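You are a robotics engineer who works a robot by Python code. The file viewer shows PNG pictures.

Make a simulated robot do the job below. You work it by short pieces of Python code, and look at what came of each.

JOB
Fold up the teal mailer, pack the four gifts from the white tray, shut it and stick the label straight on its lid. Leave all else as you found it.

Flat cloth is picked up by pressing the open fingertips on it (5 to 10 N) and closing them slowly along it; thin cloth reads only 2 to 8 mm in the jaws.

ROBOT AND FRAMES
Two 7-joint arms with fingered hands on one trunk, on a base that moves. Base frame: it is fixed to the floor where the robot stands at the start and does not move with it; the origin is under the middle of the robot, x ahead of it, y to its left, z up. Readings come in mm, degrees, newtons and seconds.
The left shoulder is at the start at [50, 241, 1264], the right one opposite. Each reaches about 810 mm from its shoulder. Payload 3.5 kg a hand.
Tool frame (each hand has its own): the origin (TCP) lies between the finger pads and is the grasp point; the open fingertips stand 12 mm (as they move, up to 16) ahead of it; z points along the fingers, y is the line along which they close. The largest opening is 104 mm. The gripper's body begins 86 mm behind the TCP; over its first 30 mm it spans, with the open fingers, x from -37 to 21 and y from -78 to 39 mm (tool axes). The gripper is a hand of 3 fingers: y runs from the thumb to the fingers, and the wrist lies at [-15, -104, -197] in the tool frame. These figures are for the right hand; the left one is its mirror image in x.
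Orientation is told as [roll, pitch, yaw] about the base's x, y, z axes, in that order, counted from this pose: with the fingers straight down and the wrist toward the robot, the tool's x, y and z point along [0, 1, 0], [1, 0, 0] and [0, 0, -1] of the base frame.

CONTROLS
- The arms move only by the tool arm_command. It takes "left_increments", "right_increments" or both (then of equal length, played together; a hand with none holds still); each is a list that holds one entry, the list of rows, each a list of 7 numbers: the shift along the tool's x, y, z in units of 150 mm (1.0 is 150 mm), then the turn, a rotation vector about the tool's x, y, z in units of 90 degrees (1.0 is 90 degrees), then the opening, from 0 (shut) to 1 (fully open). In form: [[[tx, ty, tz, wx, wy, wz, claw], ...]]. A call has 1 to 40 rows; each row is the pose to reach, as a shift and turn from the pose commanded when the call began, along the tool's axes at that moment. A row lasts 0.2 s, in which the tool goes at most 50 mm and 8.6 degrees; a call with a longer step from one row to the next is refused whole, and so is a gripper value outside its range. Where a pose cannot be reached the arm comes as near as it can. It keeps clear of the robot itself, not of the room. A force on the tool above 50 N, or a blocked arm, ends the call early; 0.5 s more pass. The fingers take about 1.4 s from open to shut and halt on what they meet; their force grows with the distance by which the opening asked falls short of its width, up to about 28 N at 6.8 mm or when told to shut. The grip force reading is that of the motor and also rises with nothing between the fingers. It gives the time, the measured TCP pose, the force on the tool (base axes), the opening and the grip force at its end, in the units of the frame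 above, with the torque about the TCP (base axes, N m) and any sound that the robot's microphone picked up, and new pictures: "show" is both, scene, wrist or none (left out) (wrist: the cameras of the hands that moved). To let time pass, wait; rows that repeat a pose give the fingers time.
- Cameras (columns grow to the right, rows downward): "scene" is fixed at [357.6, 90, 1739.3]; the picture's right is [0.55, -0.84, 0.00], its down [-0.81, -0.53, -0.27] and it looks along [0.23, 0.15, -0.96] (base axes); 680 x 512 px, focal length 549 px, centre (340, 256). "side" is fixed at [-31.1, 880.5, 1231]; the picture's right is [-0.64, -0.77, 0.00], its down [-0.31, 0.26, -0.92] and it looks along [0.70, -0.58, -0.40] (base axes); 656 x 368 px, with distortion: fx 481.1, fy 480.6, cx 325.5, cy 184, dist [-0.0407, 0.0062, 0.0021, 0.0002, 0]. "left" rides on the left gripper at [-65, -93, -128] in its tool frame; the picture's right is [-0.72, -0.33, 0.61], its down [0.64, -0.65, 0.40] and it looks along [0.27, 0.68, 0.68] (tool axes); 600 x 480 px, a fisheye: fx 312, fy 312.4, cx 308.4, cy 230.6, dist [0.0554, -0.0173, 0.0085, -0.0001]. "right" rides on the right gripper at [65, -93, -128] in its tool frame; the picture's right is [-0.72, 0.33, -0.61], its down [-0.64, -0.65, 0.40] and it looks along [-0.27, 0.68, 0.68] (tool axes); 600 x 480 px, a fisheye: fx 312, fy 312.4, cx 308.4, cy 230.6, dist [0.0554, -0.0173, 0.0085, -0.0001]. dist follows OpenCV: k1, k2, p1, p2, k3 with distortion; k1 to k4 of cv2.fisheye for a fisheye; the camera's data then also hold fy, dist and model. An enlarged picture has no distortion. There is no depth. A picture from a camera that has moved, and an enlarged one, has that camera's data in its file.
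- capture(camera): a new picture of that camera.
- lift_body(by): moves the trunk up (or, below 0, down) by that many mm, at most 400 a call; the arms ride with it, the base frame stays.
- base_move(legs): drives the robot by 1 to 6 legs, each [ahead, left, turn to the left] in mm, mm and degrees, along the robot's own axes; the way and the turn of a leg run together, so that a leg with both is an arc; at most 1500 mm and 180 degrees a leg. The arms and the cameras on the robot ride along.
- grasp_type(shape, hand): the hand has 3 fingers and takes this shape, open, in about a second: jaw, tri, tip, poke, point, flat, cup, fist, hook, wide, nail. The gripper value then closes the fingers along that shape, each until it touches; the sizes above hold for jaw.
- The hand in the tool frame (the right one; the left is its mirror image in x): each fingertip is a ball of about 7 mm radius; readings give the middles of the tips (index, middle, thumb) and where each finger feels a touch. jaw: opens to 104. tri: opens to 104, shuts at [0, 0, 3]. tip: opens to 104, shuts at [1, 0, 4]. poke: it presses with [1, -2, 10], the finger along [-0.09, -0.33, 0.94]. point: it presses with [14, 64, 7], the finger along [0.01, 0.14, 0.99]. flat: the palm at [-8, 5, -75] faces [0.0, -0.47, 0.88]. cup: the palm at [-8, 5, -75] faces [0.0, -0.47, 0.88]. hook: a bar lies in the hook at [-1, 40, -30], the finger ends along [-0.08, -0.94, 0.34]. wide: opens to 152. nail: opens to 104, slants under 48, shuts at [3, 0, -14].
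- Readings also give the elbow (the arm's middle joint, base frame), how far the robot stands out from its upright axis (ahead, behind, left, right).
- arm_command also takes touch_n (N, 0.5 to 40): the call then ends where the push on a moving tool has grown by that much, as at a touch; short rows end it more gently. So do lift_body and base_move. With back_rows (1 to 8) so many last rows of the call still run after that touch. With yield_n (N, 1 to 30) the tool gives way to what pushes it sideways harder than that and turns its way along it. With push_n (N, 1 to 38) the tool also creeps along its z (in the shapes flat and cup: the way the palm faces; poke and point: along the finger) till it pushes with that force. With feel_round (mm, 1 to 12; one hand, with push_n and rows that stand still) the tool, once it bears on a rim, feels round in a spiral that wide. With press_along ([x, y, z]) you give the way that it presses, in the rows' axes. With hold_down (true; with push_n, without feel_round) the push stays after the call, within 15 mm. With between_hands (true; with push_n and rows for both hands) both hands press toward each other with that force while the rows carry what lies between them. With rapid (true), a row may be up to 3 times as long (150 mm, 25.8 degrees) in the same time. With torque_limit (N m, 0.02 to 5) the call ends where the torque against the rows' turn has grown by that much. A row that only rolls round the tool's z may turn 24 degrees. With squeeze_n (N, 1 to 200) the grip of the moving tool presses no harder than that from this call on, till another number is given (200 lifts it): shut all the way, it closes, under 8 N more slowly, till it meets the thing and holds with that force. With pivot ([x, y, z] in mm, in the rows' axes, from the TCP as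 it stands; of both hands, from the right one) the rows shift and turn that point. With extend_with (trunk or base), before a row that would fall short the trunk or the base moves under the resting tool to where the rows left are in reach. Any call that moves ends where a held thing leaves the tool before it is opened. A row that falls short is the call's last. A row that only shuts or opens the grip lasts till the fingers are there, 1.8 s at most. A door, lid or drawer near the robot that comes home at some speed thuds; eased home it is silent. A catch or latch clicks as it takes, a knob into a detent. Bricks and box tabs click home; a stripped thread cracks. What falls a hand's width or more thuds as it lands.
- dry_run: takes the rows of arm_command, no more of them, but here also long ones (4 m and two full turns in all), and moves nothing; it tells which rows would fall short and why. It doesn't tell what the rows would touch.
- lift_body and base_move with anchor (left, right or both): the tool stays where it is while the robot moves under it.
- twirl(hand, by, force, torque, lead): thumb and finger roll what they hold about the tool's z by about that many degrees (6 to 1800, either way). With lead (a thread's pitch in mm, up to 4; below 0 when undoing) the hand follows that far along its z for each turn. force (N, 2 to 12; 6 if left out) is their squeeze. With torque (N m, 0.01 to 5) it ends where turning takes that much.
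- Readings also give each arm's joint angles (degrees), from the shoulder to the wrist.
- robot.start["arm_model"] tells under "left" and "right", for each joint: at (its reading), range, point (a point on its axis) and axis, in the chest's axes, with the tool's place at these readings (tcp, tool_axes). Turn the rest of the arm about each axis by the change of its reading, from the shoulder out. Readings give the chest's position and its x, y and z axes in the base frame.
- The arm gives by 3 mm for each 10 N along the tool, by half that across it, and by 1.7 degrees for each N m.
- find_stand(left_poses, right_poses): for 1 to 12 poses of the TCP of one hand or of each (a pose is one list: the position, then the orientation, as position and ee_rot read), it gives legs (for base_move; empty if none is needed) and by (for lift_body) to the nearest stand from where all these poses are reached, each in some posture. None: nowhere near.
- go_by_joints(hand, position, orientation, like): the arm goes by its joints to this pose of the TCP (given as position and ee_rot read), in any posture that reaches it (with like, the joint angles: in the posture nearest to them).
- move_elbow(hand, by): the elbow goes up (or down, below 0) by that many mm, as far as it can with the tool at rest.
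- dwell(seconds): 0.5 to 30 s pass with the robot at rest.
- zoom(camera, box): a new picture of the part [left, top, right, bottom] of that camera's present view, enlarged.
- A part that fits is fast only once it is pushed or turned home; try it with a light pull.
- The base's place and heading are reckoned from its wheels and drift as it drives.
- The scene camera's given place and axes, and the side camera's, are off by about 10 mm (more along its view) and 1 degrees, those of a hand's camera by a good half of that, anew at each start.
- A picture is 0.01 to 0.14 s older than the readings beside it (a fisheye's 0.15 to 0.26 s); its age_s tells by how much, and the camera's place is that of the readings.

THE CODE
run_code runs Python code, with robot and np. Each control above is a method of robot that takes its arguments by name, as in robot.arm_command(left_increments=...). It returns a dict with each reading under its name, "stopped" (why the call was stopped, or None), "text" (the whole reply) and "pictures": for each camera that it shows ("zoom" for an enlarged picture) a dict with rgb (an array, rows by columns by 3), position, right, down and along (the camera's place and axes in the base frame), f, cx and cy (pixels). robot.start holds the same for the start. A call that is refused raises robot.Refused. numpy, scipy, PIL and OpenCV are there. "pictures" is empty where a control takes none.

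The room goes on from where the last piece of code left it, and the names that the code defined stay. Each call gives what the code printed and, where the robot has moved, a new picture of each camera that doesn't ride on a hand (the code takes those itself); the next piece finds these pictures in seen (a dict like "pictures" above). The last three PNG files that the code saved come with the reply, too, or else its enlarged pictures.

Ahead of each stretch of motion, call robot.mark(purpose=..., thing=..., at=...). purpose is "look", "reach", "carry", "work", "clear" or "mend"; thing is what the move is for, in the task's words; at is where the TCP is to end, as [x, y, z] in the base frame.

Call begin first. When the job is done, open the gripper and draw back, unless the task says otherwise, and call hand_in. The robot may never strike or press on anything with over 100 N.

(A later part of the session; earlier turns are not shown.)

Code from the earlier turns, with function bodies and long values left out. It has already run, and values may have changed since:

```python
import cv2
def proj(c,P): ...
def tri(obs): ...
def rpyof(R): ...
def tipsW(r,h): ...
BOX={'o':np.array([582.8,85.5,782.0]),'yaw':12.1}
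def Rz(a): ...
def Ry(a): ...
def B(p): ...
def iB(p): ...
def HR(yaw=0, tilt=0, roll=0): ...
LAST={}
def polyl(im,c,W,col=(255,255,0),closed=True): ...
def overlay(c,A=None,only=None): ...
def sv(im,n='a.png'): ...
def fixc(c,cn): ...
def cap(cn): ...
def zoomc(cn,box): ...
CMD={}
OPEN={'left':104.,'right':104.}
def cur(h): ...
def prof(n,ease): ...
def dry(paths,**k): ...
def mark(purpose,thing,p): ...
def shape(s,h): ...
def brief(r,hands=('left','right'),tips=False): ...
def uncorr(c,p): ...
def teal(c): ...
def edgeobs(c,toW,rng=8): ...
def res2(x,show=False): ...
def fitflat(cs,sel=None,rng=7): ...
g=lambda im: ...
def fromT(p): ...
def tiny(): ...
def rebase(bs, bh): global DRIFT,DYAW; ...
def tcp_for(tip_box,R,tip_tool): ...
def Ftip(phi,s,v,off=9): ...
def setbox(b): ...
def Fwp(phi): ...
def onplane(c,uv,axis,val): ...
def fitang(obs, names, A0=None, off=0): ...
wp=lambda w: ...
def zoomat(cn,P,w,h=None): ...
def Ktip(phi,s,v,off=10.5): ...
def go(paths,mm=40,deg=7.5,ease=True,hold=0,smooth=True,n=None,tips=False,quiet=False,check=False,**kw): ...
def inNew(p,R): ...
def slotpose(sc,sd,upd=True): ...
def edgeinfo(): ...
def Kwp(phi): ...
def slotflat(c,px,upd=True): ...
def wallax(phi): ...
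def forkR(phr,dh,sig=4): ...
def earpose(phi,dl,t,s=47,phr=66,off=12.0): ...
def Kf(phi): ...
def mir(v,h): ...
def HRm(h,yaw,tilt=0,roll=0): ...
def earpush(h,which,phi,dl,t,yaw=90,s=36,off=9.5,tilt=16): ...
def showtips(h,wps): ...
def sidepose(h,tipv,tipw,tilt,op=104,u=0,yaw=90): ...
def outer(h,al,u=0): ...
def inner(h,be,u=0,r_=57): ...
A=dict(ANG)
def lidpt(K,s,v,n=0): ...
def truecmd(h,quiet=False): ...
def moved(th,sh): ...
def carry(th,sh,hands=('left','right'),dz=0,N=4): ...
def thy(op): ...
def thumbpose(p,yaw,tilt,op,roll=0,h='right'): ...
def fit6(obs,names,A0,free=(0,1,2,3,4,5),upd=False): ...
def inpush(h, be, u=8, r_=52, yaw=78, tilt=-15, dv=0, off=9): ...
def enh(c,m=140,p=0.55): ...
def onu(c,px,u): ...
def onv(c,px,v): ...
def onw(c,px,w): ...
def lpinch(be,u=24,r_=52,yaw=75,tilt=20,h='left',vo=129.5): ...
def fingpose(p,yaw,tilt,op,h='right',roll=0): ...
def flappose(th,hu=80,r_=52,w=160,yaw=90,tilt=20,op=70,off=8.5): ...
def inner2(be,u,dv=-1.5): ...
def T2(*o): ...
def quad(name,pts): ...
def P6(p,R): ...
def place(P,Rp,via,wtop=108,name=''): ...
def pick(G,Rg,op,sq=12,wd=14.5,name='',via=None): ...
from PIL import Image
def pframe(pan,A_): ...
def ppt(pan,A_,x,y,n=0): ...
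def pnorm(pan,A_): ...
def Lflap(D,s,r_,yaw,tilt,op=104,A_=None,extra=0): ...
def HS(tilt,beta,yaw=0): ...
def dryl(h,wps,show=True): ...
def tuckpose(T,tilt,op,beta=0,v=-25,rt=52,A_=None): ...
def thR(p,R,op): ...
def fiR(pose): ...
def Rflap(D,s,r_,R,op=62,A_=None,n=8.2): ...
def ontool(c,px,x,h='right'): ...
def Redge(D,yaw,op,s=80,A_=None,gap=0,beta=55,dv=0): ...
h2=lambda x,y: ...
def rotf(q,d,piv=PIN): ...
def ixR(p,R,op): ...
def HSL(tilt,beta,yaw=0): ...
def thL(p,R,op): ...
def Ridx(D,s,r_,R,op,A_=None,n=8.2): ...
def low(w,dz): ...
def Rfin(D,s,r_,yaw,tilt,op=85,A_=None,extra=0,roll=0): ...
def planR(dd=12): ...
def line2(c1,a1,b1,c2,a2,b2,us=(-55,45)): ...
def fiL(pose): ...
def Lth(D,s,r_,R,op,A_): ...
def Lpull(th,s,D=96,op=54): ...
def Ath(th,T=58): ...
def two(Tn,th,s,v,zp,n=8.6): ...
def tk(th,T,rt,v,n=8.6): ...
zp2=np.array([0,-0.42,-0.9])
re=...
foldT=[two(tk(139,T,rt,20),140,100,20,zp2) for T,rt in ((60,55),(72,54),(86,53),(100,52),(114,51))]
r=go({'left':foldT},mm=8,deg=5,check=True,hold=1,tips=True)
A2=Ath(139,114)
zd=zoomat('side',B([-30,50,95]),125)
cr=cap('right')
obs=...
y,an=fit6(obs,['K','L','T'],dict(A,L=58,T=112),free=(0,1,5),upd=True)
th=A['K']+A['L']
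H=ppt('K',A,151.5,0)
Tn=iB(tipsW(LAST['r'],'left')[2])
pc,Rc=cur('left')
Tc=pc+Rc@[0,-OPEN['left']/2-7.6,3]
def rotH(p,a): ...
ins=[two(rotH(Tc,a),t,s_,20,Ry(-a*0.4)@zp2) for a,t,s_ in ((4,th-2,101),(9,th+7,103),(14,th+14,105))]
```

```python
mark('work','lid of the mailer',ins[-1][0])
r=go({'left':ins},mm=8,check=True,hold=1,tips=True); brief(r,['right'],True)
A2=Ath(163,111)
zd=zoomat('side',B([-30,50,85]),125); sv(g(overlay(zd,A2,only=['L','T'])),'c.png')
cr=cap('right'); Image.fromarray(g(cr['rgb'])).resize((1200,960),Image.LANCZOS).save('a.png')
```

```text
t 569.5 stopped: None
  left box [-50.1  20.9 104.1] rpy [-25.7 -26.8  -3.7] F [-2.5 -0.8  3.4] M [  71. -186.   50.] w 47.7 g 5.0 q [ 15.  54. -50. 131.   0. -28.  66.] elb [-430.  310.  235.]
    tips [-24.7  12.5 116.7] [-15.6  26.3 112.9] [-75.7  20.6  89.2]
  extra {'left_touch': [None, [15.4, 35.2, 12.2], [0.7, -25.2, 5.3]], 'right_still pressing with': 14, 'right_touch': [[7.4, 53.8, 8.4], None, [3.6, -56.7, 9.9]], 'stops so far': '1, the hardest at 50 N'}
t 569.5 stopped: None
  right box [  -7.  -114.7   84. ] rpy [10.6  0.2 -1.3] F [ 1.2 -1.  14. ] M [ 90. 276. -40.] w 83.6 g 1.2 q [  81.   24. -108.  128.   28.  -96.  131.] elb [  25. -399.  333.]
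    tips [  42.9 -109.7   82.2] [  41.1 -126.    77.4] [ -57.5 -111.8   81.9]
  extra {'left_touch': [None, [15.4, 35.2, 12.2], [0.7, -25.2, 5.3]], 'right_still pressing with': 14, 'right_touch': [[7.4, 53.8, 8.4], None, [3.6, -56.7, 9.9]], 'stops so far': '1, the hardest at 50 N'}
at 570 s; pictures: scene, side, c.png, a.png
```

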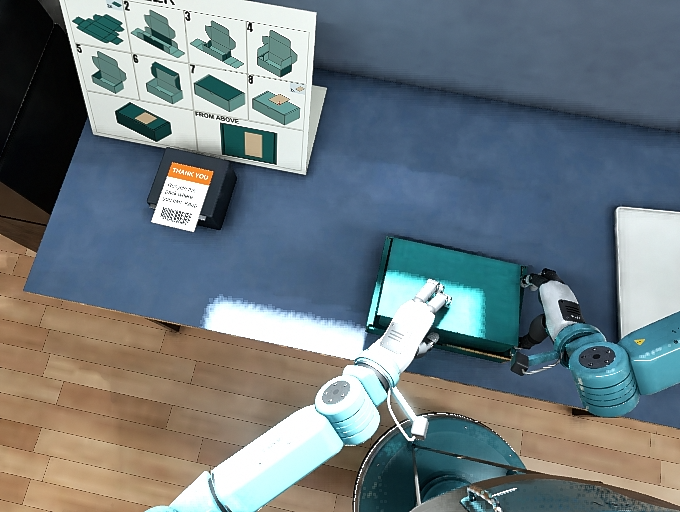

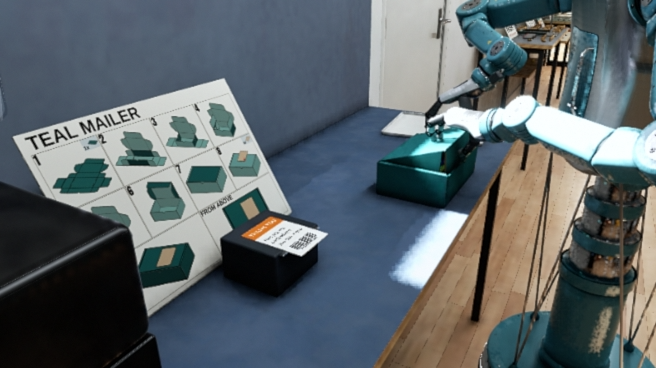

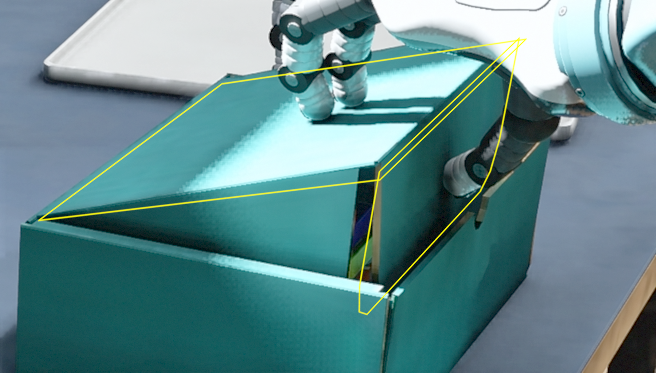

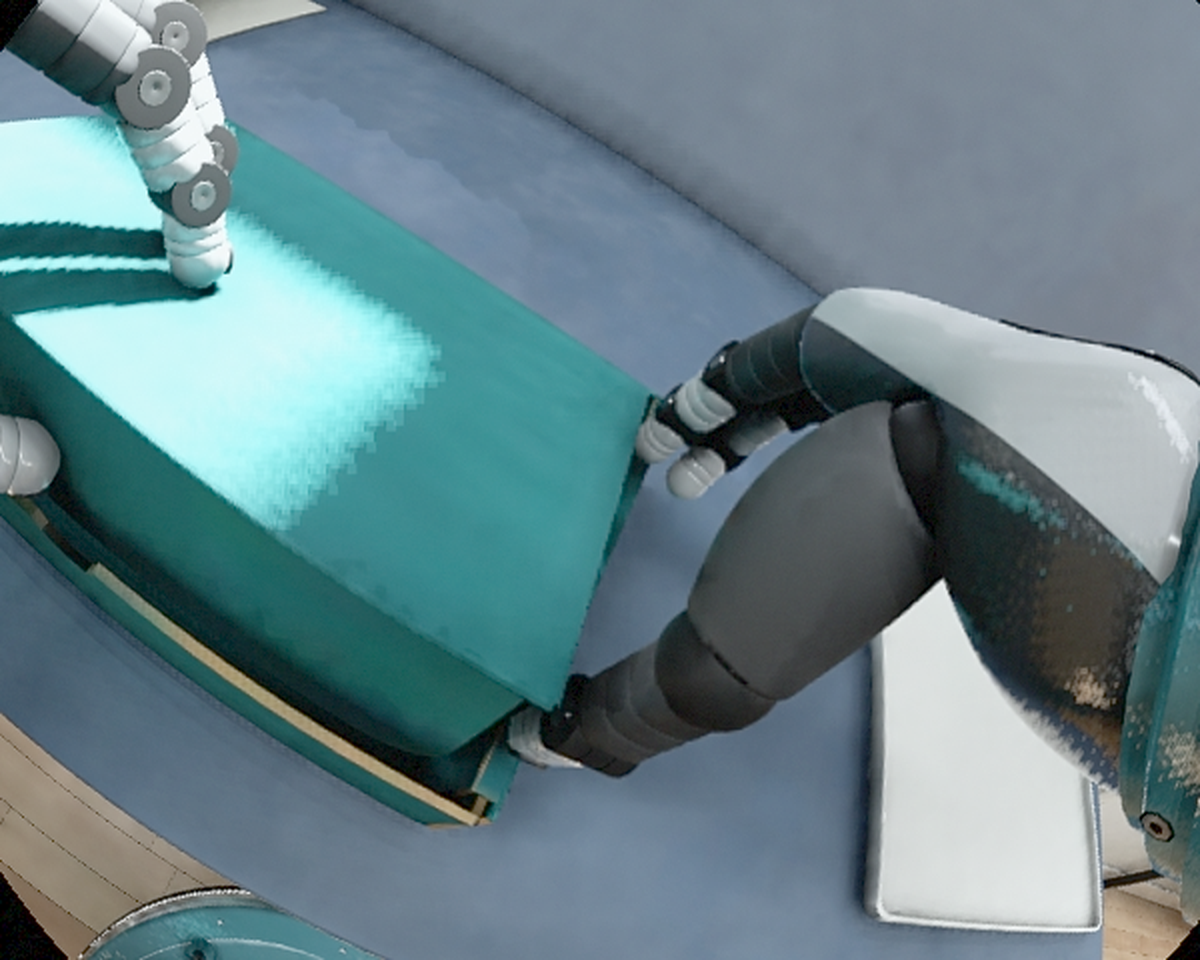

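```python
CMD['right']=truecmd('right'); pr,Rr=cur('right')
qa=two((-90,21,92),164,103,20,Ry(-4)@zp2)
print(qa[0].round(),qa[2],rpyof(qa[1]))
mark('work','lid of the mailer',qa[0])
r=go({'left':[qa]},n=2,hold=1,ease=False,check=True,tips=True)
mark('clear','right wall of the mailer',pr+[5,-60,70])
r=go({'right':[(pr+[0,-5,14],None,None),(pr+[10,-60,70],HS(0,20,8),70)]},check=True,hold=0)
zd=zoomat('side',B([-30,50,85]),125); sv(g(zd['rgb']),'c.png')
cr=cap('right'); Image.fromarray(g(cr['rgb'])).resize((1200,960),Image.LANCZOS).save('a.png')
```

```text
right 9 res 0.3 true cmd [  -8.2 -115.9   77.9] [10.   0.2 -1.4]
[-55.  21. 105.] 58.82667922874976 [-25.3 -16.2  -2.3]
t 570.4 stopped: None
  left box [-55.5  19.9 105.4] rpy [-25.1 -16.5  -2.4] F [ 1.3 -0.7  2.6] M [  -4. -126.  -70.] w 58.1 g 0.1 q [ 25.  55. -56. 134.  13. -40.  66.] elb [-395.  320.  250.]
    tips [-21.1  12.1 114.8] [-15.5  26.2 108.5] [-89.6  19.5  92.2]
  extra {'left_touch': [None, [14.7, 38.0, 11.8], None], 'right_still pressing with': 14, 'right_touch': [[8.1, 53.9, 9.7], None, [3.0, -56.1, 10.1]], 'stops so far': '1, the hardest at 50 N'}
Traceback (most recent call last):
  File "code231", line 7, in <module>
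    r=go({'right':[(pr+[0,-5,14],None,None),(pr+[10,-60,70],HS(0,20,8),70)]},check=True,hold=0)
  File "code40", line 6, in go
    if 'every row' not in t: raise RuntimeError(t)
                             ^^^^^^^^^^^^^^^^^^^^^
RuntimeError: right hand would fall short: row 4 (row 4: joint 4 at its end (1 is at the shoulder); short by 11.0 mm and 2.0 degrees; the last pose is in reach with the trunk moved by 50.0 mm; with extend_with the robot looks for a place from which the rows are in reach)
at 570 s; pictures: scene, side
```

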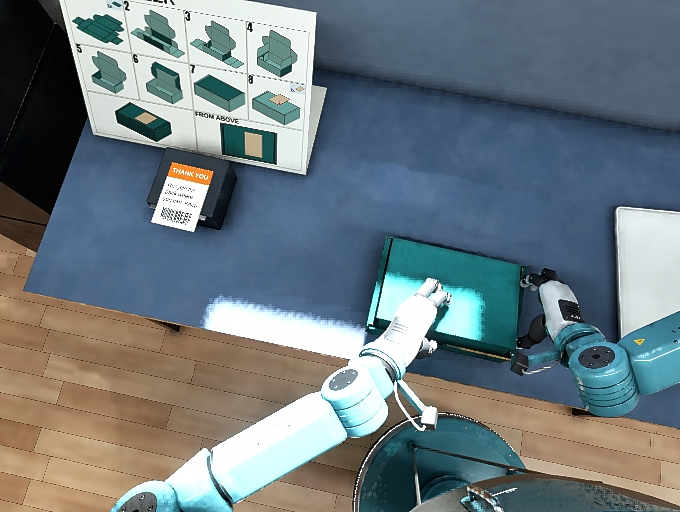

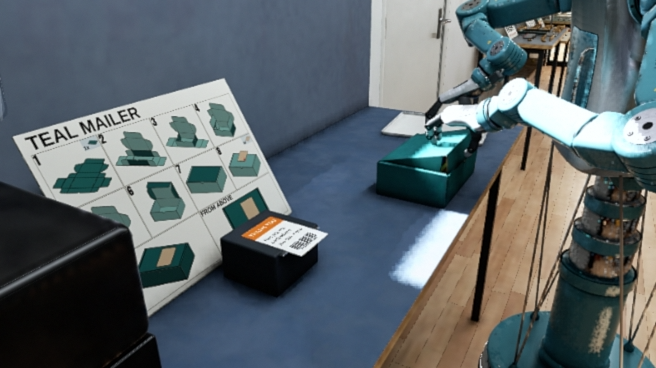

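```python
tg=pr+[70,-55,62]
mark('clear','right wall of the mailer',tg)
r=go({'right':[(pr+[1,-5,14],None,None),(tg,HS(4,14,8),60)]},check=True,hold=0)
dn=[two((-94,21,76),171,103,20,Ry(-4)@zp2),two((-97,21,62),178,103,20,Ry(-4)@zp2)]
for q in dn: print(q[0].round(),'op',round(q[2]),rpyof(q[1]),[f.round() for f in fiL(q)])
mark('work','lid of the mailer',dn[-1][0])
r=go({'left':dn},mm=10,check=True,hold=0,touch_n=12,tips=True)
if r['stopped']: CMD['left']=truecmd('left')
zd=zoomat('side',B([-10,30,70]),140); sv(g(zd['rgb']),'c.png')
zr=zoomat('right',B([-10,-40,75]),330); sv(g(zr['rgb']),'a.png')
```

```text
t 571.8 stopped: None
  right box [  60.6 -171.5  141.1] rpy [14.  -4.1  7.9] F [ 0.9 -0.1  0.4] M [-3. -9.  0.] w 58.5 g 0.1 q [  91.   47. -108.  135.   26.  -76.  114.] elb [   9. -516.  391.]
  extra {'left_touch': [None, [15.7, 36.3, 12.1], None], 'stops so far': '1, the hardest at 50 N'}
[-59.  21.  91.] op 60 [-25.5 -19.3  -2.3] [array([-25.,  12., 102.]), array([-22.,  28.,  95.])]
[-62.  21.  78.] op 61 [-25.6 -20.5  -2.3] [array([-27.,  12.,  90.]), array([-24.,  28.,  83.])]
t 573.5 stopped: None
  left box [-61.8  20.9  77.6] rpy [-25.4 -20.1  -2.4] F [-1.1  0.6  2.6] M [  28. -127.   20.] w 59.4 g 0.0 q [ 17.  54. -54. 130.   3. -32.  68.] elb [-422.  312.  236.]
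    tips [-27.1  11.9  89.9] [-23.3  27.4  82.3] [-97.   20.2  61.4]
  extra {'left_touch': [None, [14.7, 36.0, 11.8], None], 'stops so far': '1, the hardest at 50 N'}
at 574 s; pictures: scene, side, c.png, a.png
```

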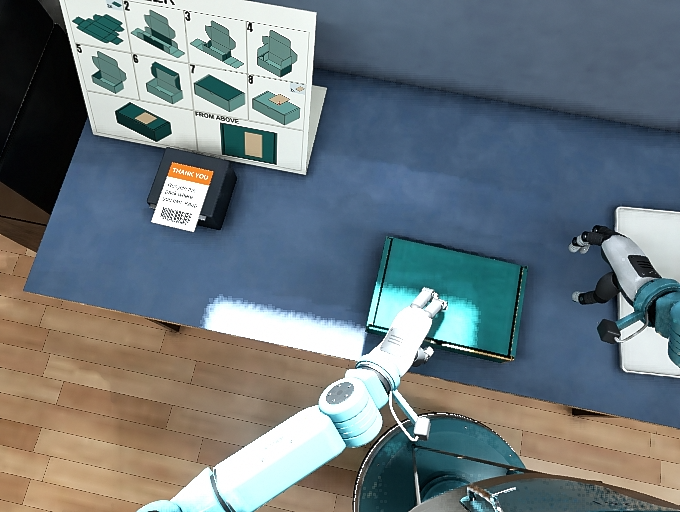

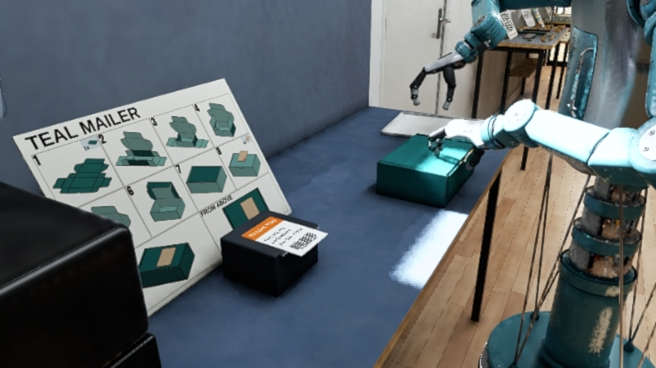

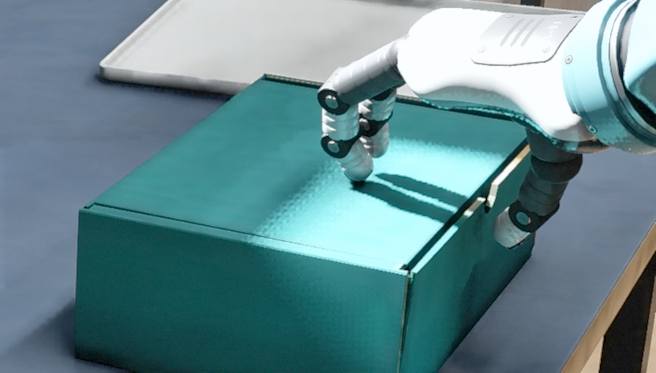

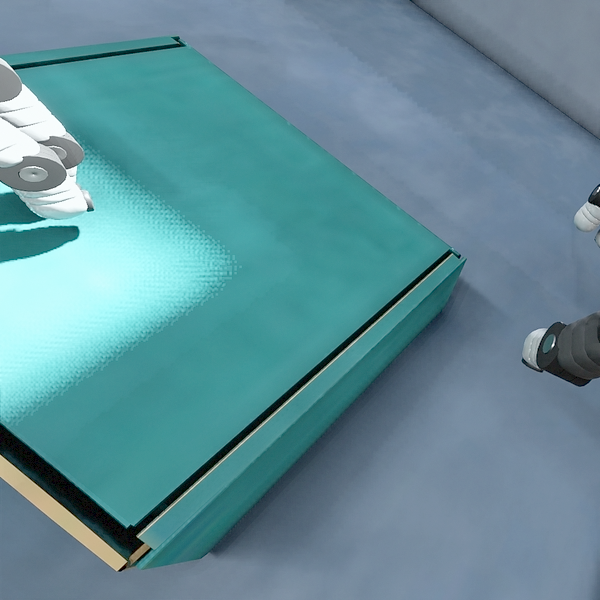

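```python
pl,Rl=cur('left')
r=go({'left':[(pl+[0,0,-4.0],None,None)]},n=3,ease=False,hold=1,touch_n=5,tips=True)
CMD['left']=truecmd('left'); pl,Rl=cur('left')
zd0=zoomat('side',B([-10,30,70]),140); sv(g(zd0['rgb']),'b.png')
tg=pl+[0,45,60]
mark('clear','lid of the mailer',tg)
r=go({'left':[(pl+[-2,3,22],None,None),(tg,HSL(30,22,0),60)]},check=True,hold=1,tips=True)
zd=zoomat('side',B([-10,30,70]),140); sv(g(zd['rgb']),'c.png')
zr=zoomat('right',B([-10,-40,75]),330); sv(g(zr['rgb']),'a.png')
```

```text
t 574.5 stopped: None
  left box [-62.1  21.5  73.6] rpy [-25.4 -20.7  -2.6] F [-2.9  0.2  5.9] M [  71. -271.   60.] w 60.1 g 0.1 q [ 16.  54. -53. 130.   2. -31.  68.] elb [-425.  312.  234.]
    tips [-27.5  12.4  86.3] [-23.2  28.3  79.5] [-97.1  20.8  57.1]
  extra {'left_touch': [None, [15.6, 37.1, 12.6], None], 'stops so far': '1, the hardest at 50 N'}
left 8 res 0.2 true cmd [-62.3  21.2  73.5] [-25.6 -20.4  -2.2]
t 575.7 stopped: None
  left box [-60.8  67.7 136.1] rpy [-22.  -30.   -0.2] F [-0.9  0.2 -0.4] M [  7.  19. -10.] w 59.8 g 0.1 q [  6.  62. -40. 138.  -8. -29.  75.] elb [-459.  326.  266.]
    tips [-28.1  60.1 153.9] [-25.4  75.6 148.2] [-92.5  65.8 114. ]
  extra {'stops so far': '1, the hardest at 50 N'}
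at 576 s; pictures: scene, side, b.png, c.png, a.png
```

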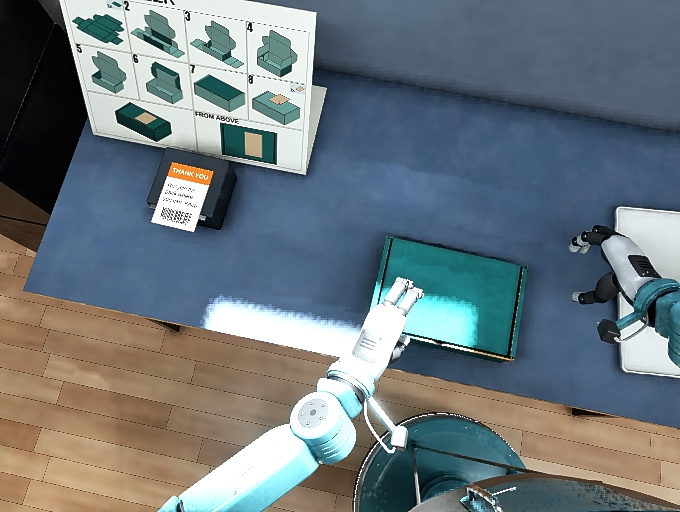

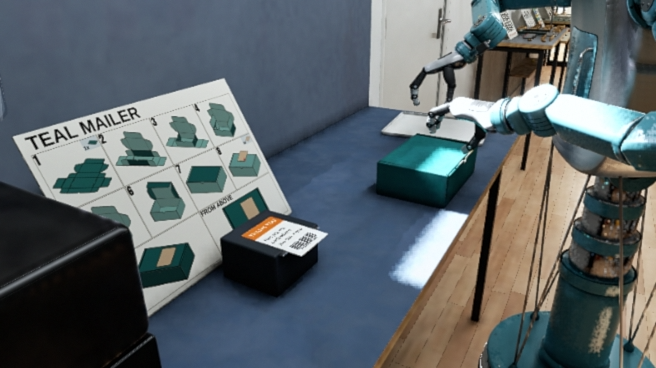

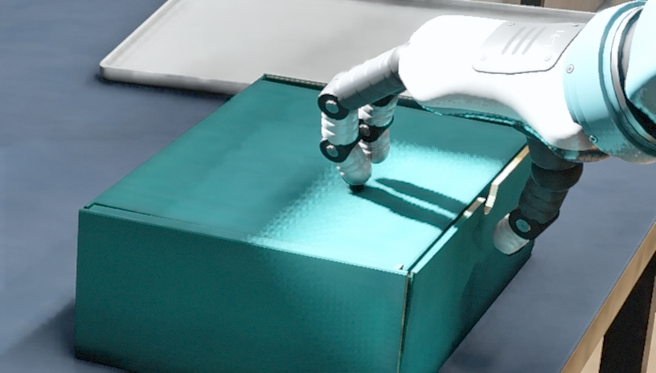

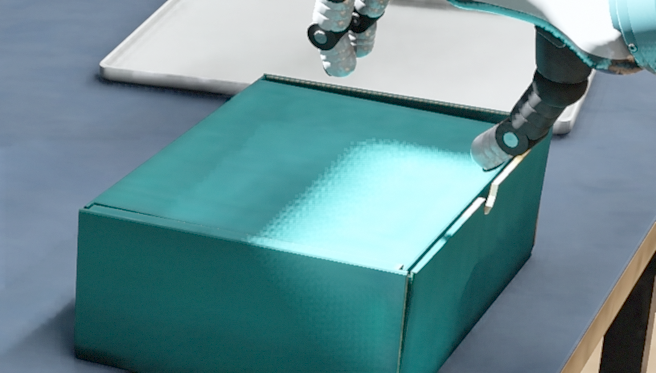

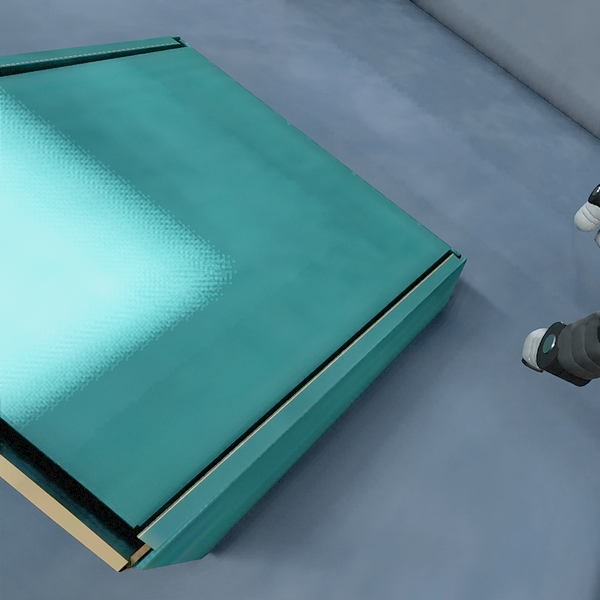

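```python
zb=zoomc('scene',[185,70,315,172]); sv(zb['rgb'],'a.png')
zlab=zoomc('scene',[130,140,260,240]); sv(zlab['rgb'],'b.png')
zlab2=zoomc('side',[215,195,345,300]); sv(g(zlab2['rgb']),'c.png')
```

```text
at 576 s; pictures: a.png, b.png, c.png
```

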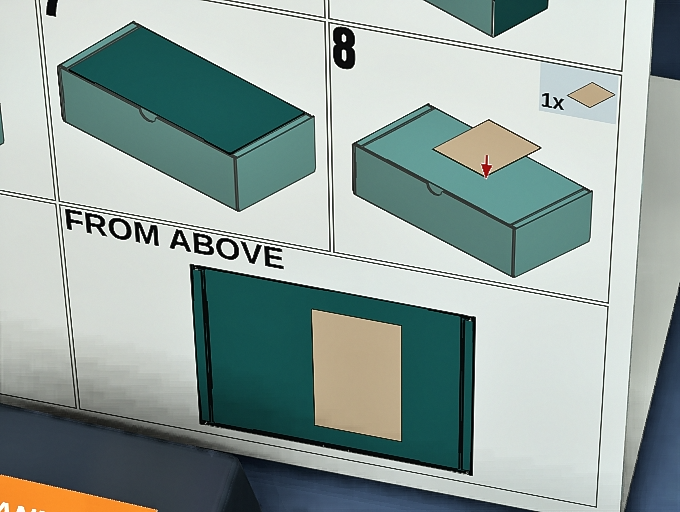

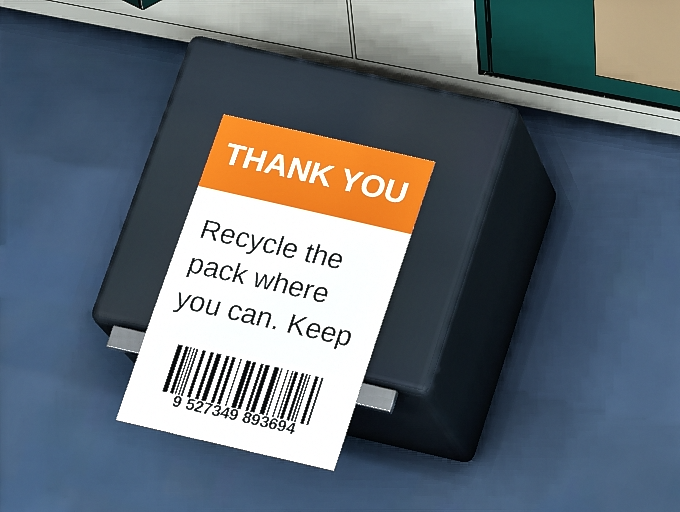

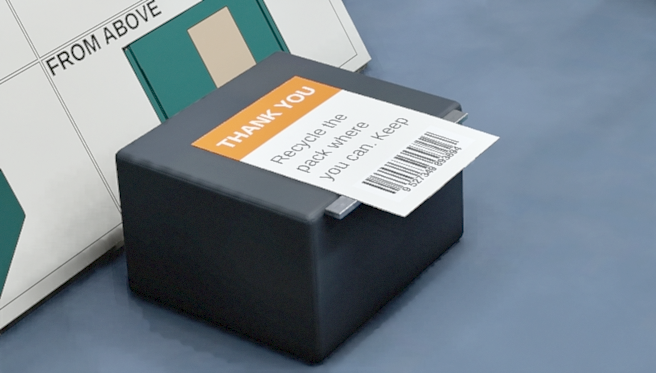

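```python
src=np.float32([(191,264.5),(475.5,317.5),(472.5,474.5),(199.5,423.5)]); dst=np.float32([(79,120.5),(79,-120.5),(-79,-120.5),(-79,120.5)])
Hh=cv2.getPerspectiveTransform(src,dst)
lab=cv2.perspectiveTransform(np.float32([[(312,309.5),(401.5,325.5),(401,441.5),(315,425.5)]]),Hh)[0]; print(lab.round(1),lab.mean(0))
print('notch',cv2.perspectiveTransform(np.float32([[(324,446),(353,451)]]),Hh)[0])
C=[]
for a,b in (((223,114),(191,144)),((435,161),(296,76)),((333,471),(499,138)),((116,420),(405,217))):
    p,e=tri([(zlab,a),(zlab2,b)]); C.append(iB(p)); print(iB(p).round(1),e)
C=np.array(C); print([np.linalg.norm(C[i]-C[i-1]).round(1) for i in range(4)])
for nm,a,b in (('bar L',(107,347),(340,216)),('bar R',(393,412),(468,114))): p,e=tri([(zlab,a),(zlab2,b)]); print(nm,iB(p).round(1),e)
for W_ in (69,70,71): print(W_,[onw(zlab,a,W_)[:2].round(1) for a in ((223,114),(435,161),(333,471),(116,420))])
print('front bottom R',onw(zlab,(472,461),-3.5).round(1),onw(zlab2,(464,240),-3.5).round(1),'front bottom L',onw(zlab2,(316,366),-3.5).round(1))
print('table edge',iB(fromT([454,0,783])).round(1),iB(fromT([454,300,783])).round(1))
```

```text
[[ 57.3  18.4]
 [ 57.9 -57.9]
 [-58.6 -57.4]
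 [-58.6  18.1]] [ -0.5 -19.7]
notch [[-78.2  10.5]
 [-77.8 -15.1]]
[128.4 518.9  73.3] [0.1, 0.0]
[127.3 442.7  73.2] [0.2, 0.2]
[ 13.3 444.7  72.2] [0.2, 0.1]
[ 14.2 520.6  72.2] [0.1, 0.1]
[np.float64(114.2), np.float64(76.3), np.float64(114.1), np.float64(75.9)]
bar L [ 38.7 532.1  71.2] [0.1, 0.0]
bar R [ 37.7 431.4  71.5] [0.1, 0.0]
69 [array([130.1, 520.8]), array([129.2, 444.2]), array([ 14. , 445.7]), array([ 15.2, 521.9])]
70 [array([129.7, 520.3]), array([128.8, 443.9]), array([ 13.7, 445.4]), array([ 15. , 521.5])]
71 [array([129.3, 519.9]), array([128.4, 443.5]), array([ 13.5, 445. ]), array([ 14.7, 521.1])]
front bottom R [ 47.4 423.4  -3.5] [ 45.6 423.8  -3.5] front bottom L [ 49.7 539.8  -3.5]
table edge [-124.8  183.1    0. ] [-127.7  483.     0. ]
at 576 s; pictures: none, as the robot has not moved
```

```python
rb=LAST['r']['robot x, y, heading']; print(rb); b0=iB([rb[0],rb[1],783]); b0[2]=0; hd0=rb[2]-BOX['yaw']; print(b0,hd0)
def sim(w,b1,hd1):
    Rm=Rz(hd0-hd1); return [(b0+Rm@(np.array(q[0],float)-[b1[0],b1[1],0]),Rm@q[1])+tuple(q[2:]) for q in w]
def planL(beta,tilt=70):
    Rp=HSL(tilt,beta,0); Pk=np.array([22.5,482.5,73.5])
    return [(np.array([-70,400,115.]),HSL(55,beta,0),30),(Pk+[-45,0,3],Rp,24),(Pk,Rp,24),(Pk+[-20,0,45],Rp,0),(np.array([-30,380,150.]),Rp,0),(np.array([-40,180,150.]),Rp,0),(np.array([-42,-20,135.]),Rp,0),(np.array([-44,-20,100.]),HSL(tilt+3,beta,0),0),(np.array([-110,-20,112.]),Rp,20),(np.array([-110,120,150.]),HSL(55,20,0),20)]
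planRp=[(np.array([-20,-150,150.]),HR(45,20),20),(np.array([35,-40,120.]),HR(60,28),0),(np.array([40,-20,84.]),HR(60,28),0),(np.array([-45,-20,84.]),HR(60,28),0),(np.array([-45,10,84.]),HR(60,28),0),(np.array([45,10,84.]),HR(60,28),0),(np.array([45,-50,84.]),HR(60,28),0),(np.array([-45,-50,84.]),HR(60,28),0)]
for b1,hd1 in (((-490,60),0),((-490,110),0),((-520,110),0),((-520,60),0),((-500,40),8),((-530,60),10)):
    for beta in (0,15):
        print(b1,hd1,beta,end=' L '); dryl('left',sim(planL(beta),b1,hd1))
    print('      R',end=' '); dryl('right',sim(planRp,b1,hd1))
```

```text
[292.6, -264.6, 37.0]
[-394.9 -170.3    0. ] 16.90041372647061
(-490, 60) 0 0 L 10 left hand would fall short: row 7 (row 7: the arm would meet the robot's body; short by 9.0 mm and 0.0 degrees; another posture of the arm reaches the last pose; with extend_with the robot looks for a place from which the rows are
(-490, 60) 0 15 L 10 every row is in reach
      R 8 every row is in reach
(-490, 110) 0 0 L 10 left hand would fall short: row 10 (row 10: the arm would meet the robot's body; short by 68.0 mm and 11.0 degrees; another posture of the arm reaches the last pose; with extend_with the robot looks for a place from which the rows
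(-490, 110) 0 15 L 10 every row is in reach
      R 8 every row is in reach
(-520, 110) 0 0 L 10 every row is in reach
(-520, 110) 0 15 L 10 every row is in reach
      R 8 every row is in reach
(-520, 60) 0 0 L 10 every row is in reach
(-520, 60) 0 15 L 10 every row is in reach
      R 8 every row is in reach
(-500, 40) 8 0 L 10 every row is in reach
(-500, 40) 8 15 L 10 every row is in reach
      R 8 every row is in reach
(-530, 60) 10 0 L 10 left hand would fall short: row 8 (row 8: the arm would meet the robot's body; short by 19.0 mm and 2.0 degrees; another posture of the arm reaches the last pose; with extend_with the robot looks for a place from which the rows ar
(-530, 60) 10 15 L 10 every row is in reach
      R 8 every row is in reach
at 576 s; pictures: scene, side
```

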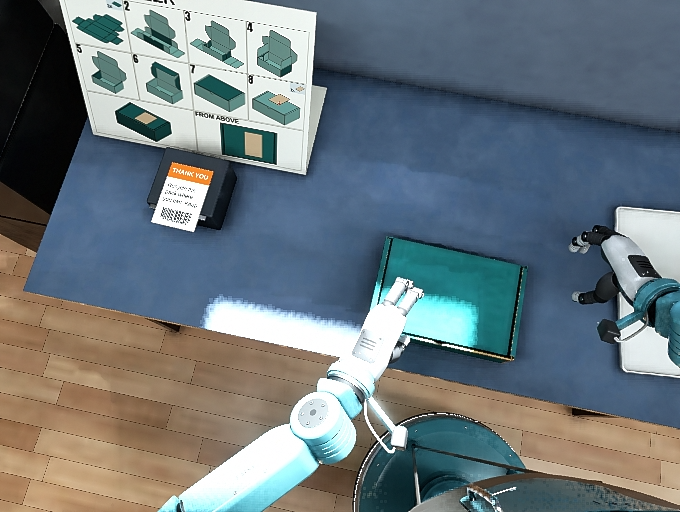

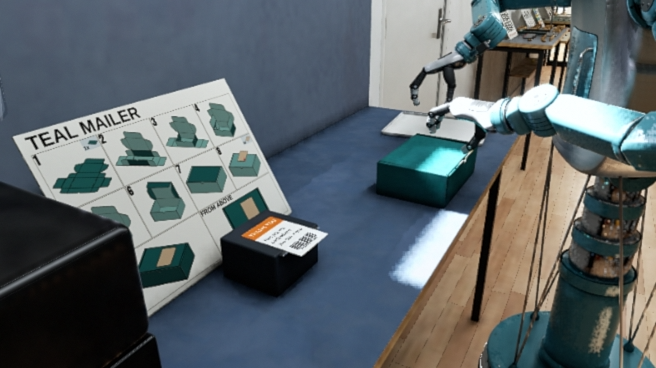

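```python
b1=np.array([-525,70,0.]); d=Rz(hd0/2)@Rz(-hd0)@(b1-b0); print(d)
pl=cur('left')[0]; plt_=b1+Rz(-hd0)@(pl-b0); print(plt_)
mark('reach','label',plt_)
r=robot.base_move(legs=[[round(float(d[0])),round(float(d[1])),round(float(-hd0),1)]])
print(r['robot x, y, heading']); brief(r,tips=True)
for h in ('left','right'): CMD[h]=truecmd(h)
cl=cap('left'); cr=cap('right')
im=overlay(cl,Ath(182,90),only=['L','SL','SR','F','K']); polyl(im,cl,[B(c) for c in C]); Image.fromarray(g(im)).resize((1200,960),Image.LANCZOS).save('a.png')
im=overlay(cr,Ath(182,90),only=['L','SL','SR','F','K']); polyl(im,cr,[B(c) for c in C]); Image.fromarray(g(im)).resize((1200,960),Image.LANCZOS).save('b.png')
```

```text
[-93.3 256.8   0. ]
[-137.9  199.6  133.5]
[94.5, -88.5, 19.4]
t 577.9 stopped: None
  left box [-131.9  191.5  135.4] rpy [-22.  -30.  -17.5] F [-0.1 -0.2  0.2] M [41. -4. 20.] w 59.8 g 0.1 q [  6.  62. -40. 138.  -8. -29.  75.] elb [-431.  562.  267.]
    tips [-102.9  174.5  153.2] [-95.8 188.5 147.5] [-162.7  199.1  113.3]
  right box [-86.  -73.2 141.3] rpy [14.  -3.9 -9.6] F [ 0.5 -0.4  0.4] M [ -4. -41.   0.] w 59.9 g 0.0 q [  91.   47. -108.  135.   26.  -76.  115.] elb [-237. -383.  396.]
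    tips [-48.4 -72.  141.3] [-50.7 -89.5 137.4] [-123.1  -66.5  135.4]
  extra {'stops so far': '1, the hardest at 50 N'}
left 5 res 0.3 true cmd [-132.   192.4  136.1] [-22.  -29.9 -17.5]
right 9 res 0.2 true cmd [-85.6 -72.7 140.7] [14.  -3.9 -9.6]
at 578 s; pictures: scene, side, a.png, b.png
```

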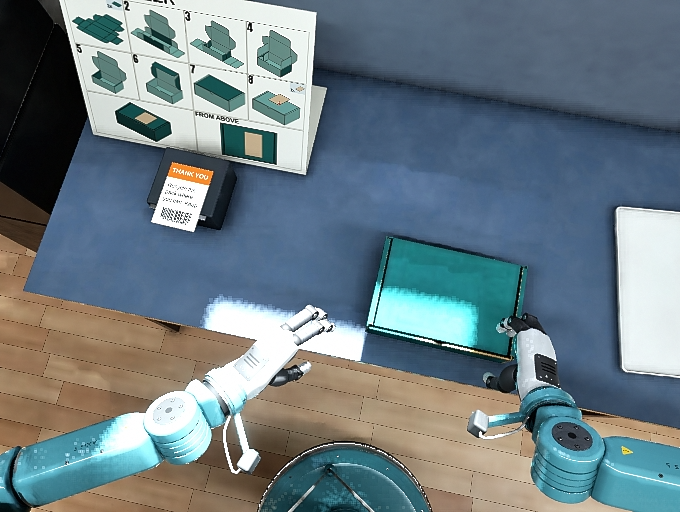

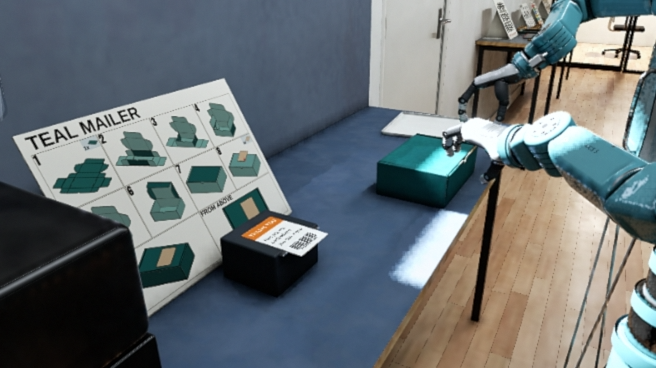

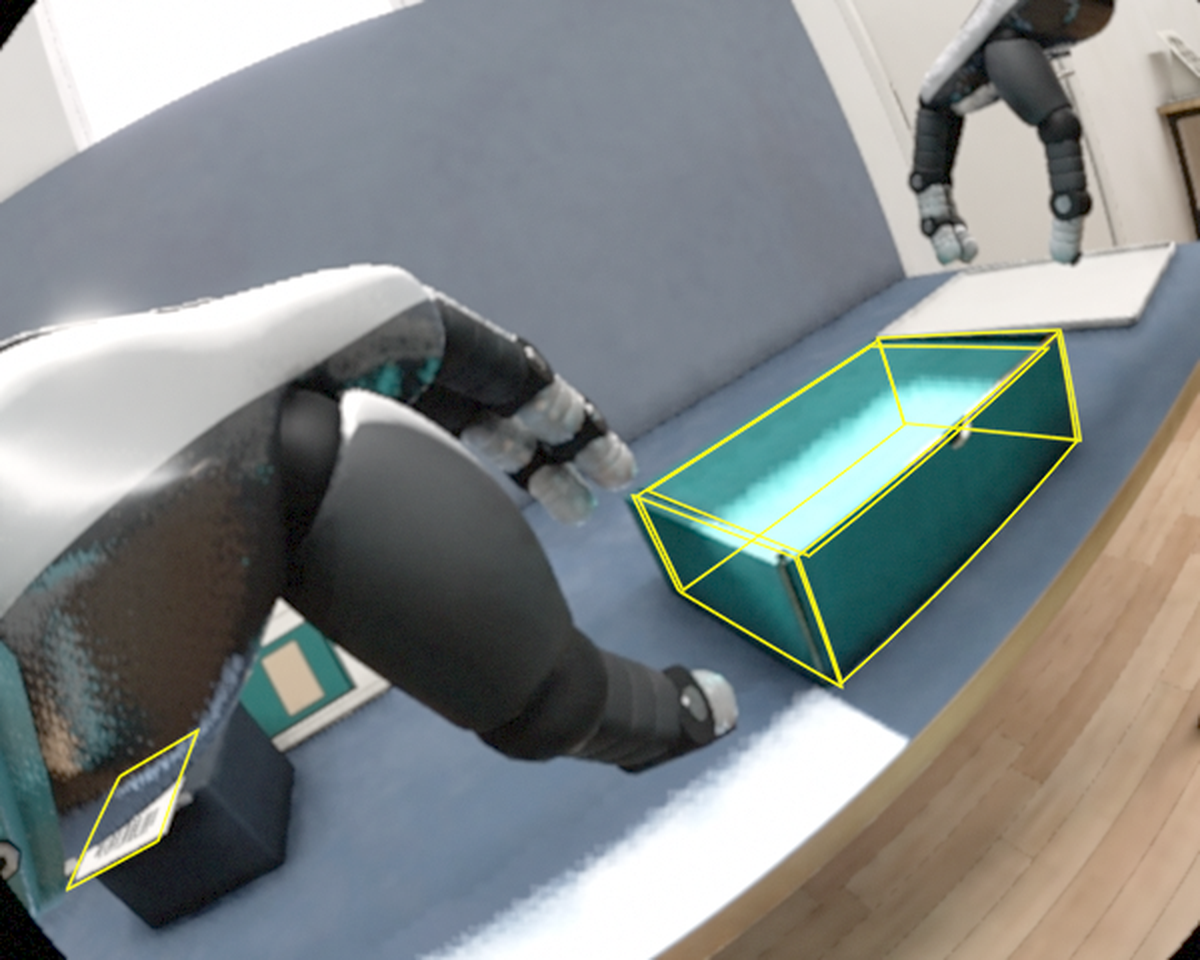

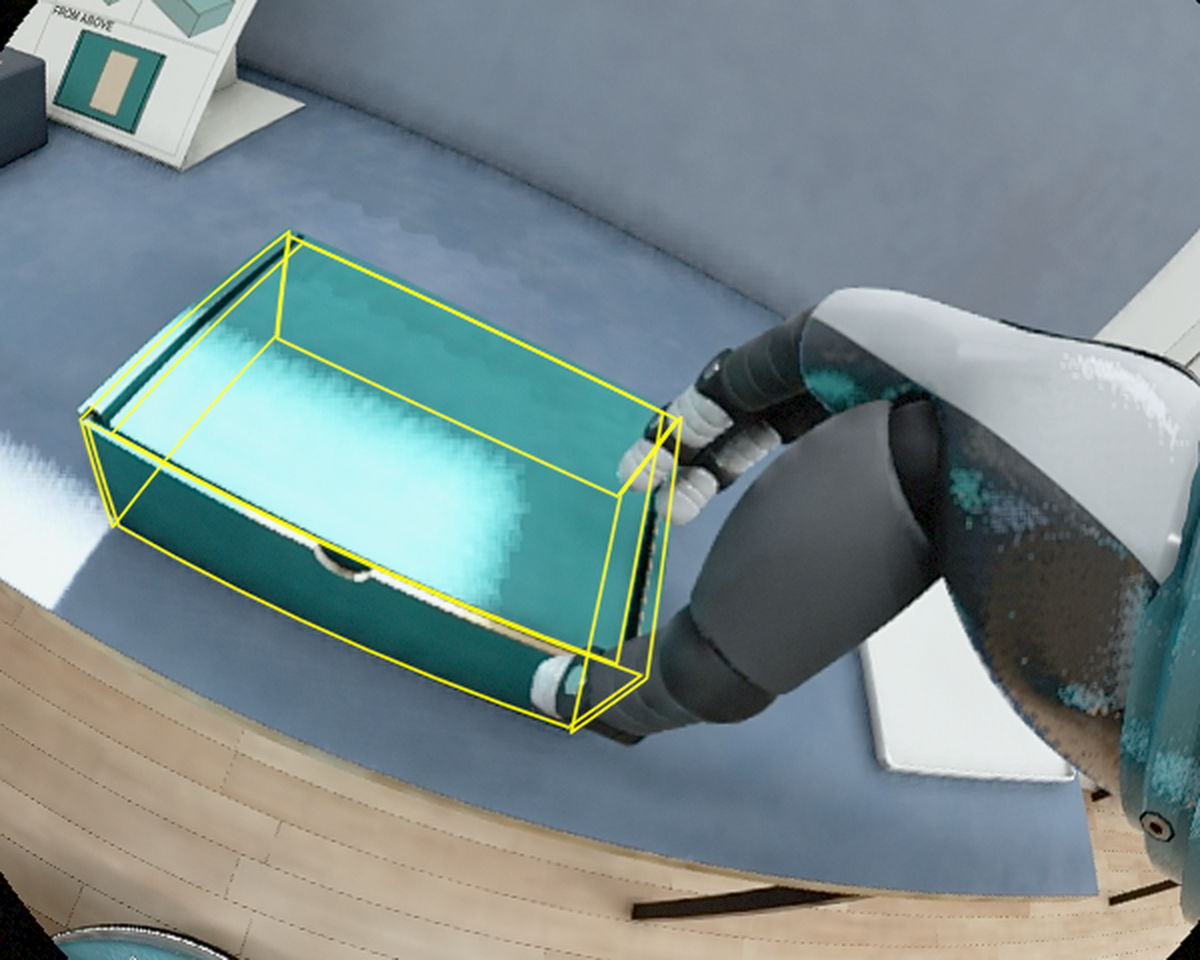

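```python
zs=zoomc('scene',[355,225,540,365]); sv(g(zs['rgb']),'a.png')
zr=zoomat('right',B([0,20,60]),330); sv(g(zr['rgb']),'b.png')
zl=zoomat('left',B([0,20,50]),260); sv(g(zl['rgb']),'c.png')
```

```text
at 578 s; pictures: a.png, b.png, c.png
```

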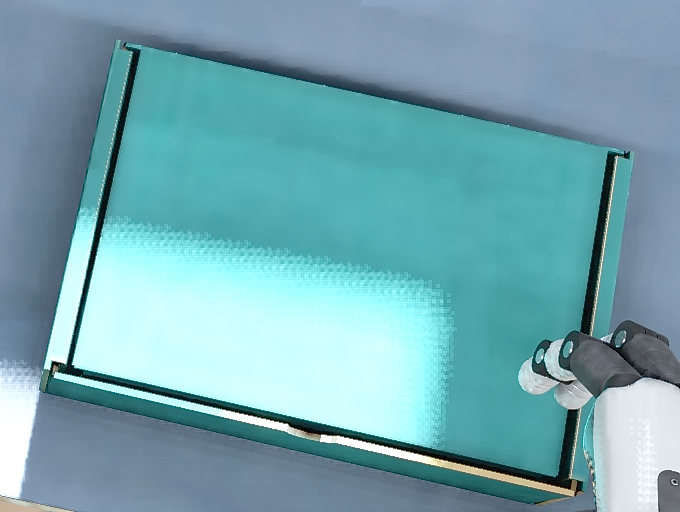

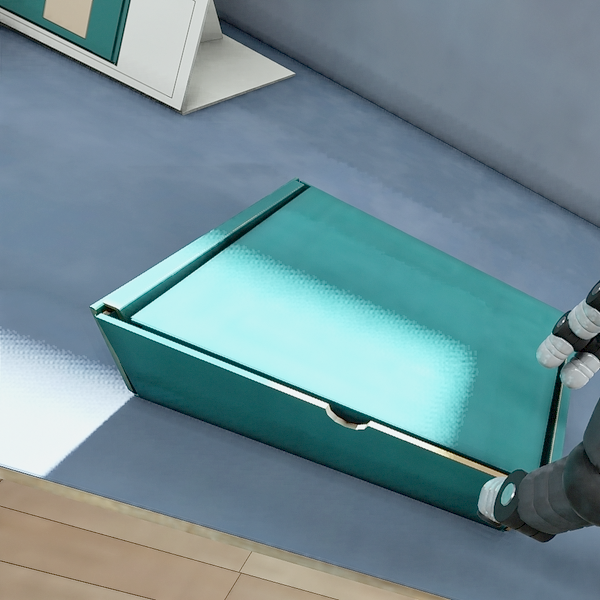

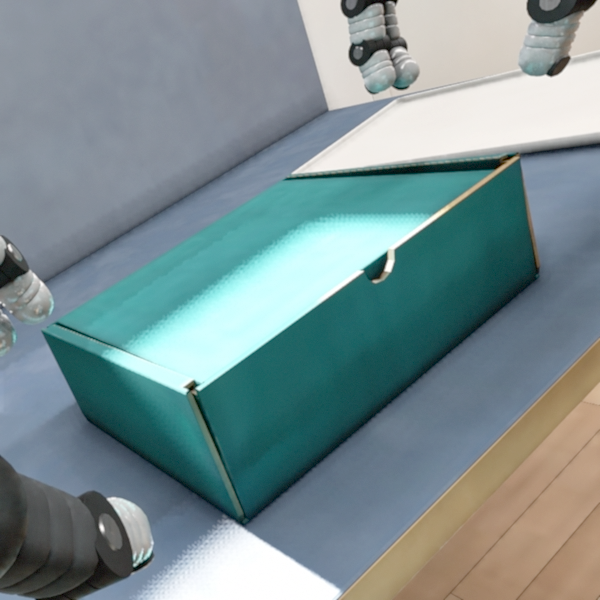

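```python
W=74.5
So=quad('scene outer',[(zs,(116,39)),(zs,(634,151)),(zs,(584,483)),(zs,(43,371))])
print('scene lid',[onw(zs,p,w_).round(1) for p,w_ in (((141,48),74),((609,150),74),((559,478),70),((72,368),70))])
print('scene front wall',[onw(zs,p,73).round(1) for p in ((57,376),(573,494))],'bottom',[onw(zs,p,-3.5).round(1) for p in ((41,391),(535,504))])
print('right',[onw(zr,p,W).round(1) for p in ((297,179),(90,306))],'lid',[onw(zr,p,w_).round(1) for p,w_ in (((311,186),74),((131,317),70))],'front wall',[onw(zr,p,73).round(1) for p in ((98,317),(490,470))],'bottom',[onw(zr,p,-3.5).round(1) for p in ((135,394),(500,529))])
print('left bottom',[onw(zl,p,-3.5).round(1) for p in ((88,420),(244,524),(539,277))])
for nm,o in (('BL',[(zr,(297,179)),(zl,(43,331))]),('FL',[(zr,(90,306)),(zl,(184,388))]),('FLb',[(zr,(135,394)),(zl,(244,524))]),('notchL',[(zr,(328,402)),(zl,(362,270))])):
    p,e=tri(o); print(nm,iB(p).round(1),e)
print('notch scene',onw(zs,(288,429),73).round(1),onw(zs,(321,437),73).round(1))
print('R index scene',onw(zs,(538,376),141.3).round(1),'kin',iB(tipsW(LAST['r'],'right')[0]).round(1))
zh=zoomc('scene',[260,290,360,400]); im=zh['rgb'].copy()
for t in tipsW(LAST['r'],'left'):
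    uv=proj(zh,t)[0]; cv2.circle(im,tuple(int(x) for x in uv),3,(255,0,0),-1)
sv(im,'a.png')
```

```text
scene outer [[78.0, 124.3], [77.4, -115.5], [-75.5, -113.9], [-79.7, 125.1]] sides [239.8, 152.9, 239.0] dirs [-90.1, 179.4, 91.0]
scene lid [array([ 76.4, 112.2,  74. ]), array([  75.5, -104.5,   74. ]), array([ -75.1, -104.3,   70. ]), array([-74.9, 112.8,  70. ])]
scene front wall [array([-80.3, 118.6,  73. ]), array([ -81. , -110.4,   73. ])] bottom [array([-77.4, 123.3,  -3.5]), array([ -78. , -114.6,   -3.5])]
right [array([ 79. , 117.8,  74.5]), array([-75.9, 120.9,  74.5])] lid [array([ 79.6, 107.9,  74. ]), array([-70.9, 109.1,  70. ])] front wall [array([-78.7, 115.8,  73. ]), array([-79.4, -77.5,  73. ])] bottom [array([-73.5, 120.8,  -3.5]), array([ -76.3, -114.7,   -3.5])]
left bottom [array([ 83.2, 120. ,  -3.5]), array([-71.6, 121.8,  -3.5]), array([ -75.1, -116.5,   -3.5])]
BL [ 83.8 120.5  71.5] [0.5, 0.5]
FL [-73.8 122.7  74.5] [2.0, 2.0]
FLb [-72.5 121.5  -3.8] [0.9, 0.9]
notchL [-76.1  13.1  72.6] [0.3, 0.2]
notch scene [-80.7  15.1  73. ] [-80.9   0.4  73. ]
R index scene [-47.5 -71.1 141.3] kin [-48.4 -72.  141.3]
at 578 s; pictures: a.png
```

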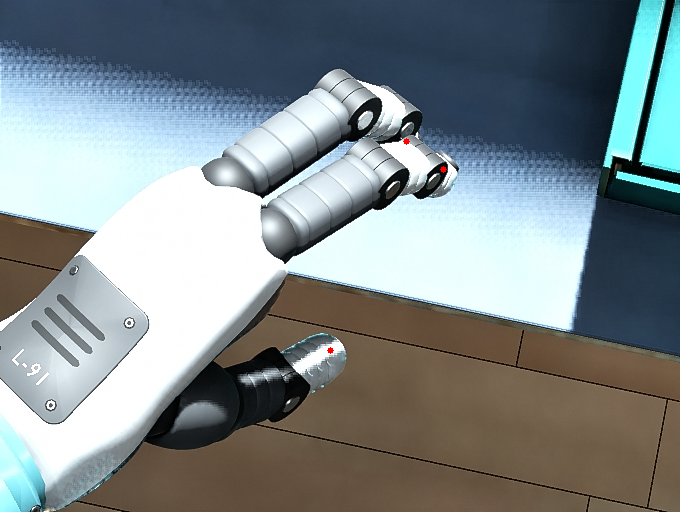

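```python
Rp=HSL(70,0,0.9); Pk=np.array([24.0,481.5,73.5])
path=[(np.array([-85,370,116.]),HSL(55,8,6),34),(Pk+[-36,0,3],Rp,26)]
mark('reach','label',Pk)
r=go({'left':path},check=True,hold=1,tips=True)
cl=zoomat('left',B([25,481,72]),260); im=cl['rgb'].copy(); polyl(im,cl,[B(c) for c in C])
for t in tipsW(r,'left'):
    uv=proj(cl,t)[0]; cv2.circle(im,tuple(int(x) for x in uv),3,(255,0,0),-1)
sv(g(im),'a.png')
zd=zoomat('side',B([0,481,72]),150); im=zd['rgb'].copy()
for t in tipsW(r,'left'):
    uv=proj(zd,t)[0]; cv2.circle(im,tuple(int(x) for x in uv),3,(255,0,0),-1)
sv(g(im),'b.png')
zs=zoomat('scene',B([20,481,72]),120); im=zs['rgb'].copy()
for t in tipsW(r,'left'):
    uv=proj(zs,t)[0]; cv2.circle(im,tuple(int(x) for x in uv),3,(255,0,0),-1)
sv(im,'c.png')
```

```text
t 581.3 stopped: None
  left box [-10.8 480.6  79.2] rpy [  0.2 -70.3  -1. ] F [-0.1  0.5 -0.1] M [-22.  -3.  10.] w 25.4 g 0.1 q [  2.   6.  32.  80. -41.  43.  52.] elb [-456.  352.  126.]
    tips [ -0.6 474.4  97.6] [ -0.2 491.   98. ] [-15.2 481.   59. ]
  extra {'stops so far': '1, the hardest at 50 N'}
at 581 s; pictures: scene, side, a.png, b.png, c.png
```

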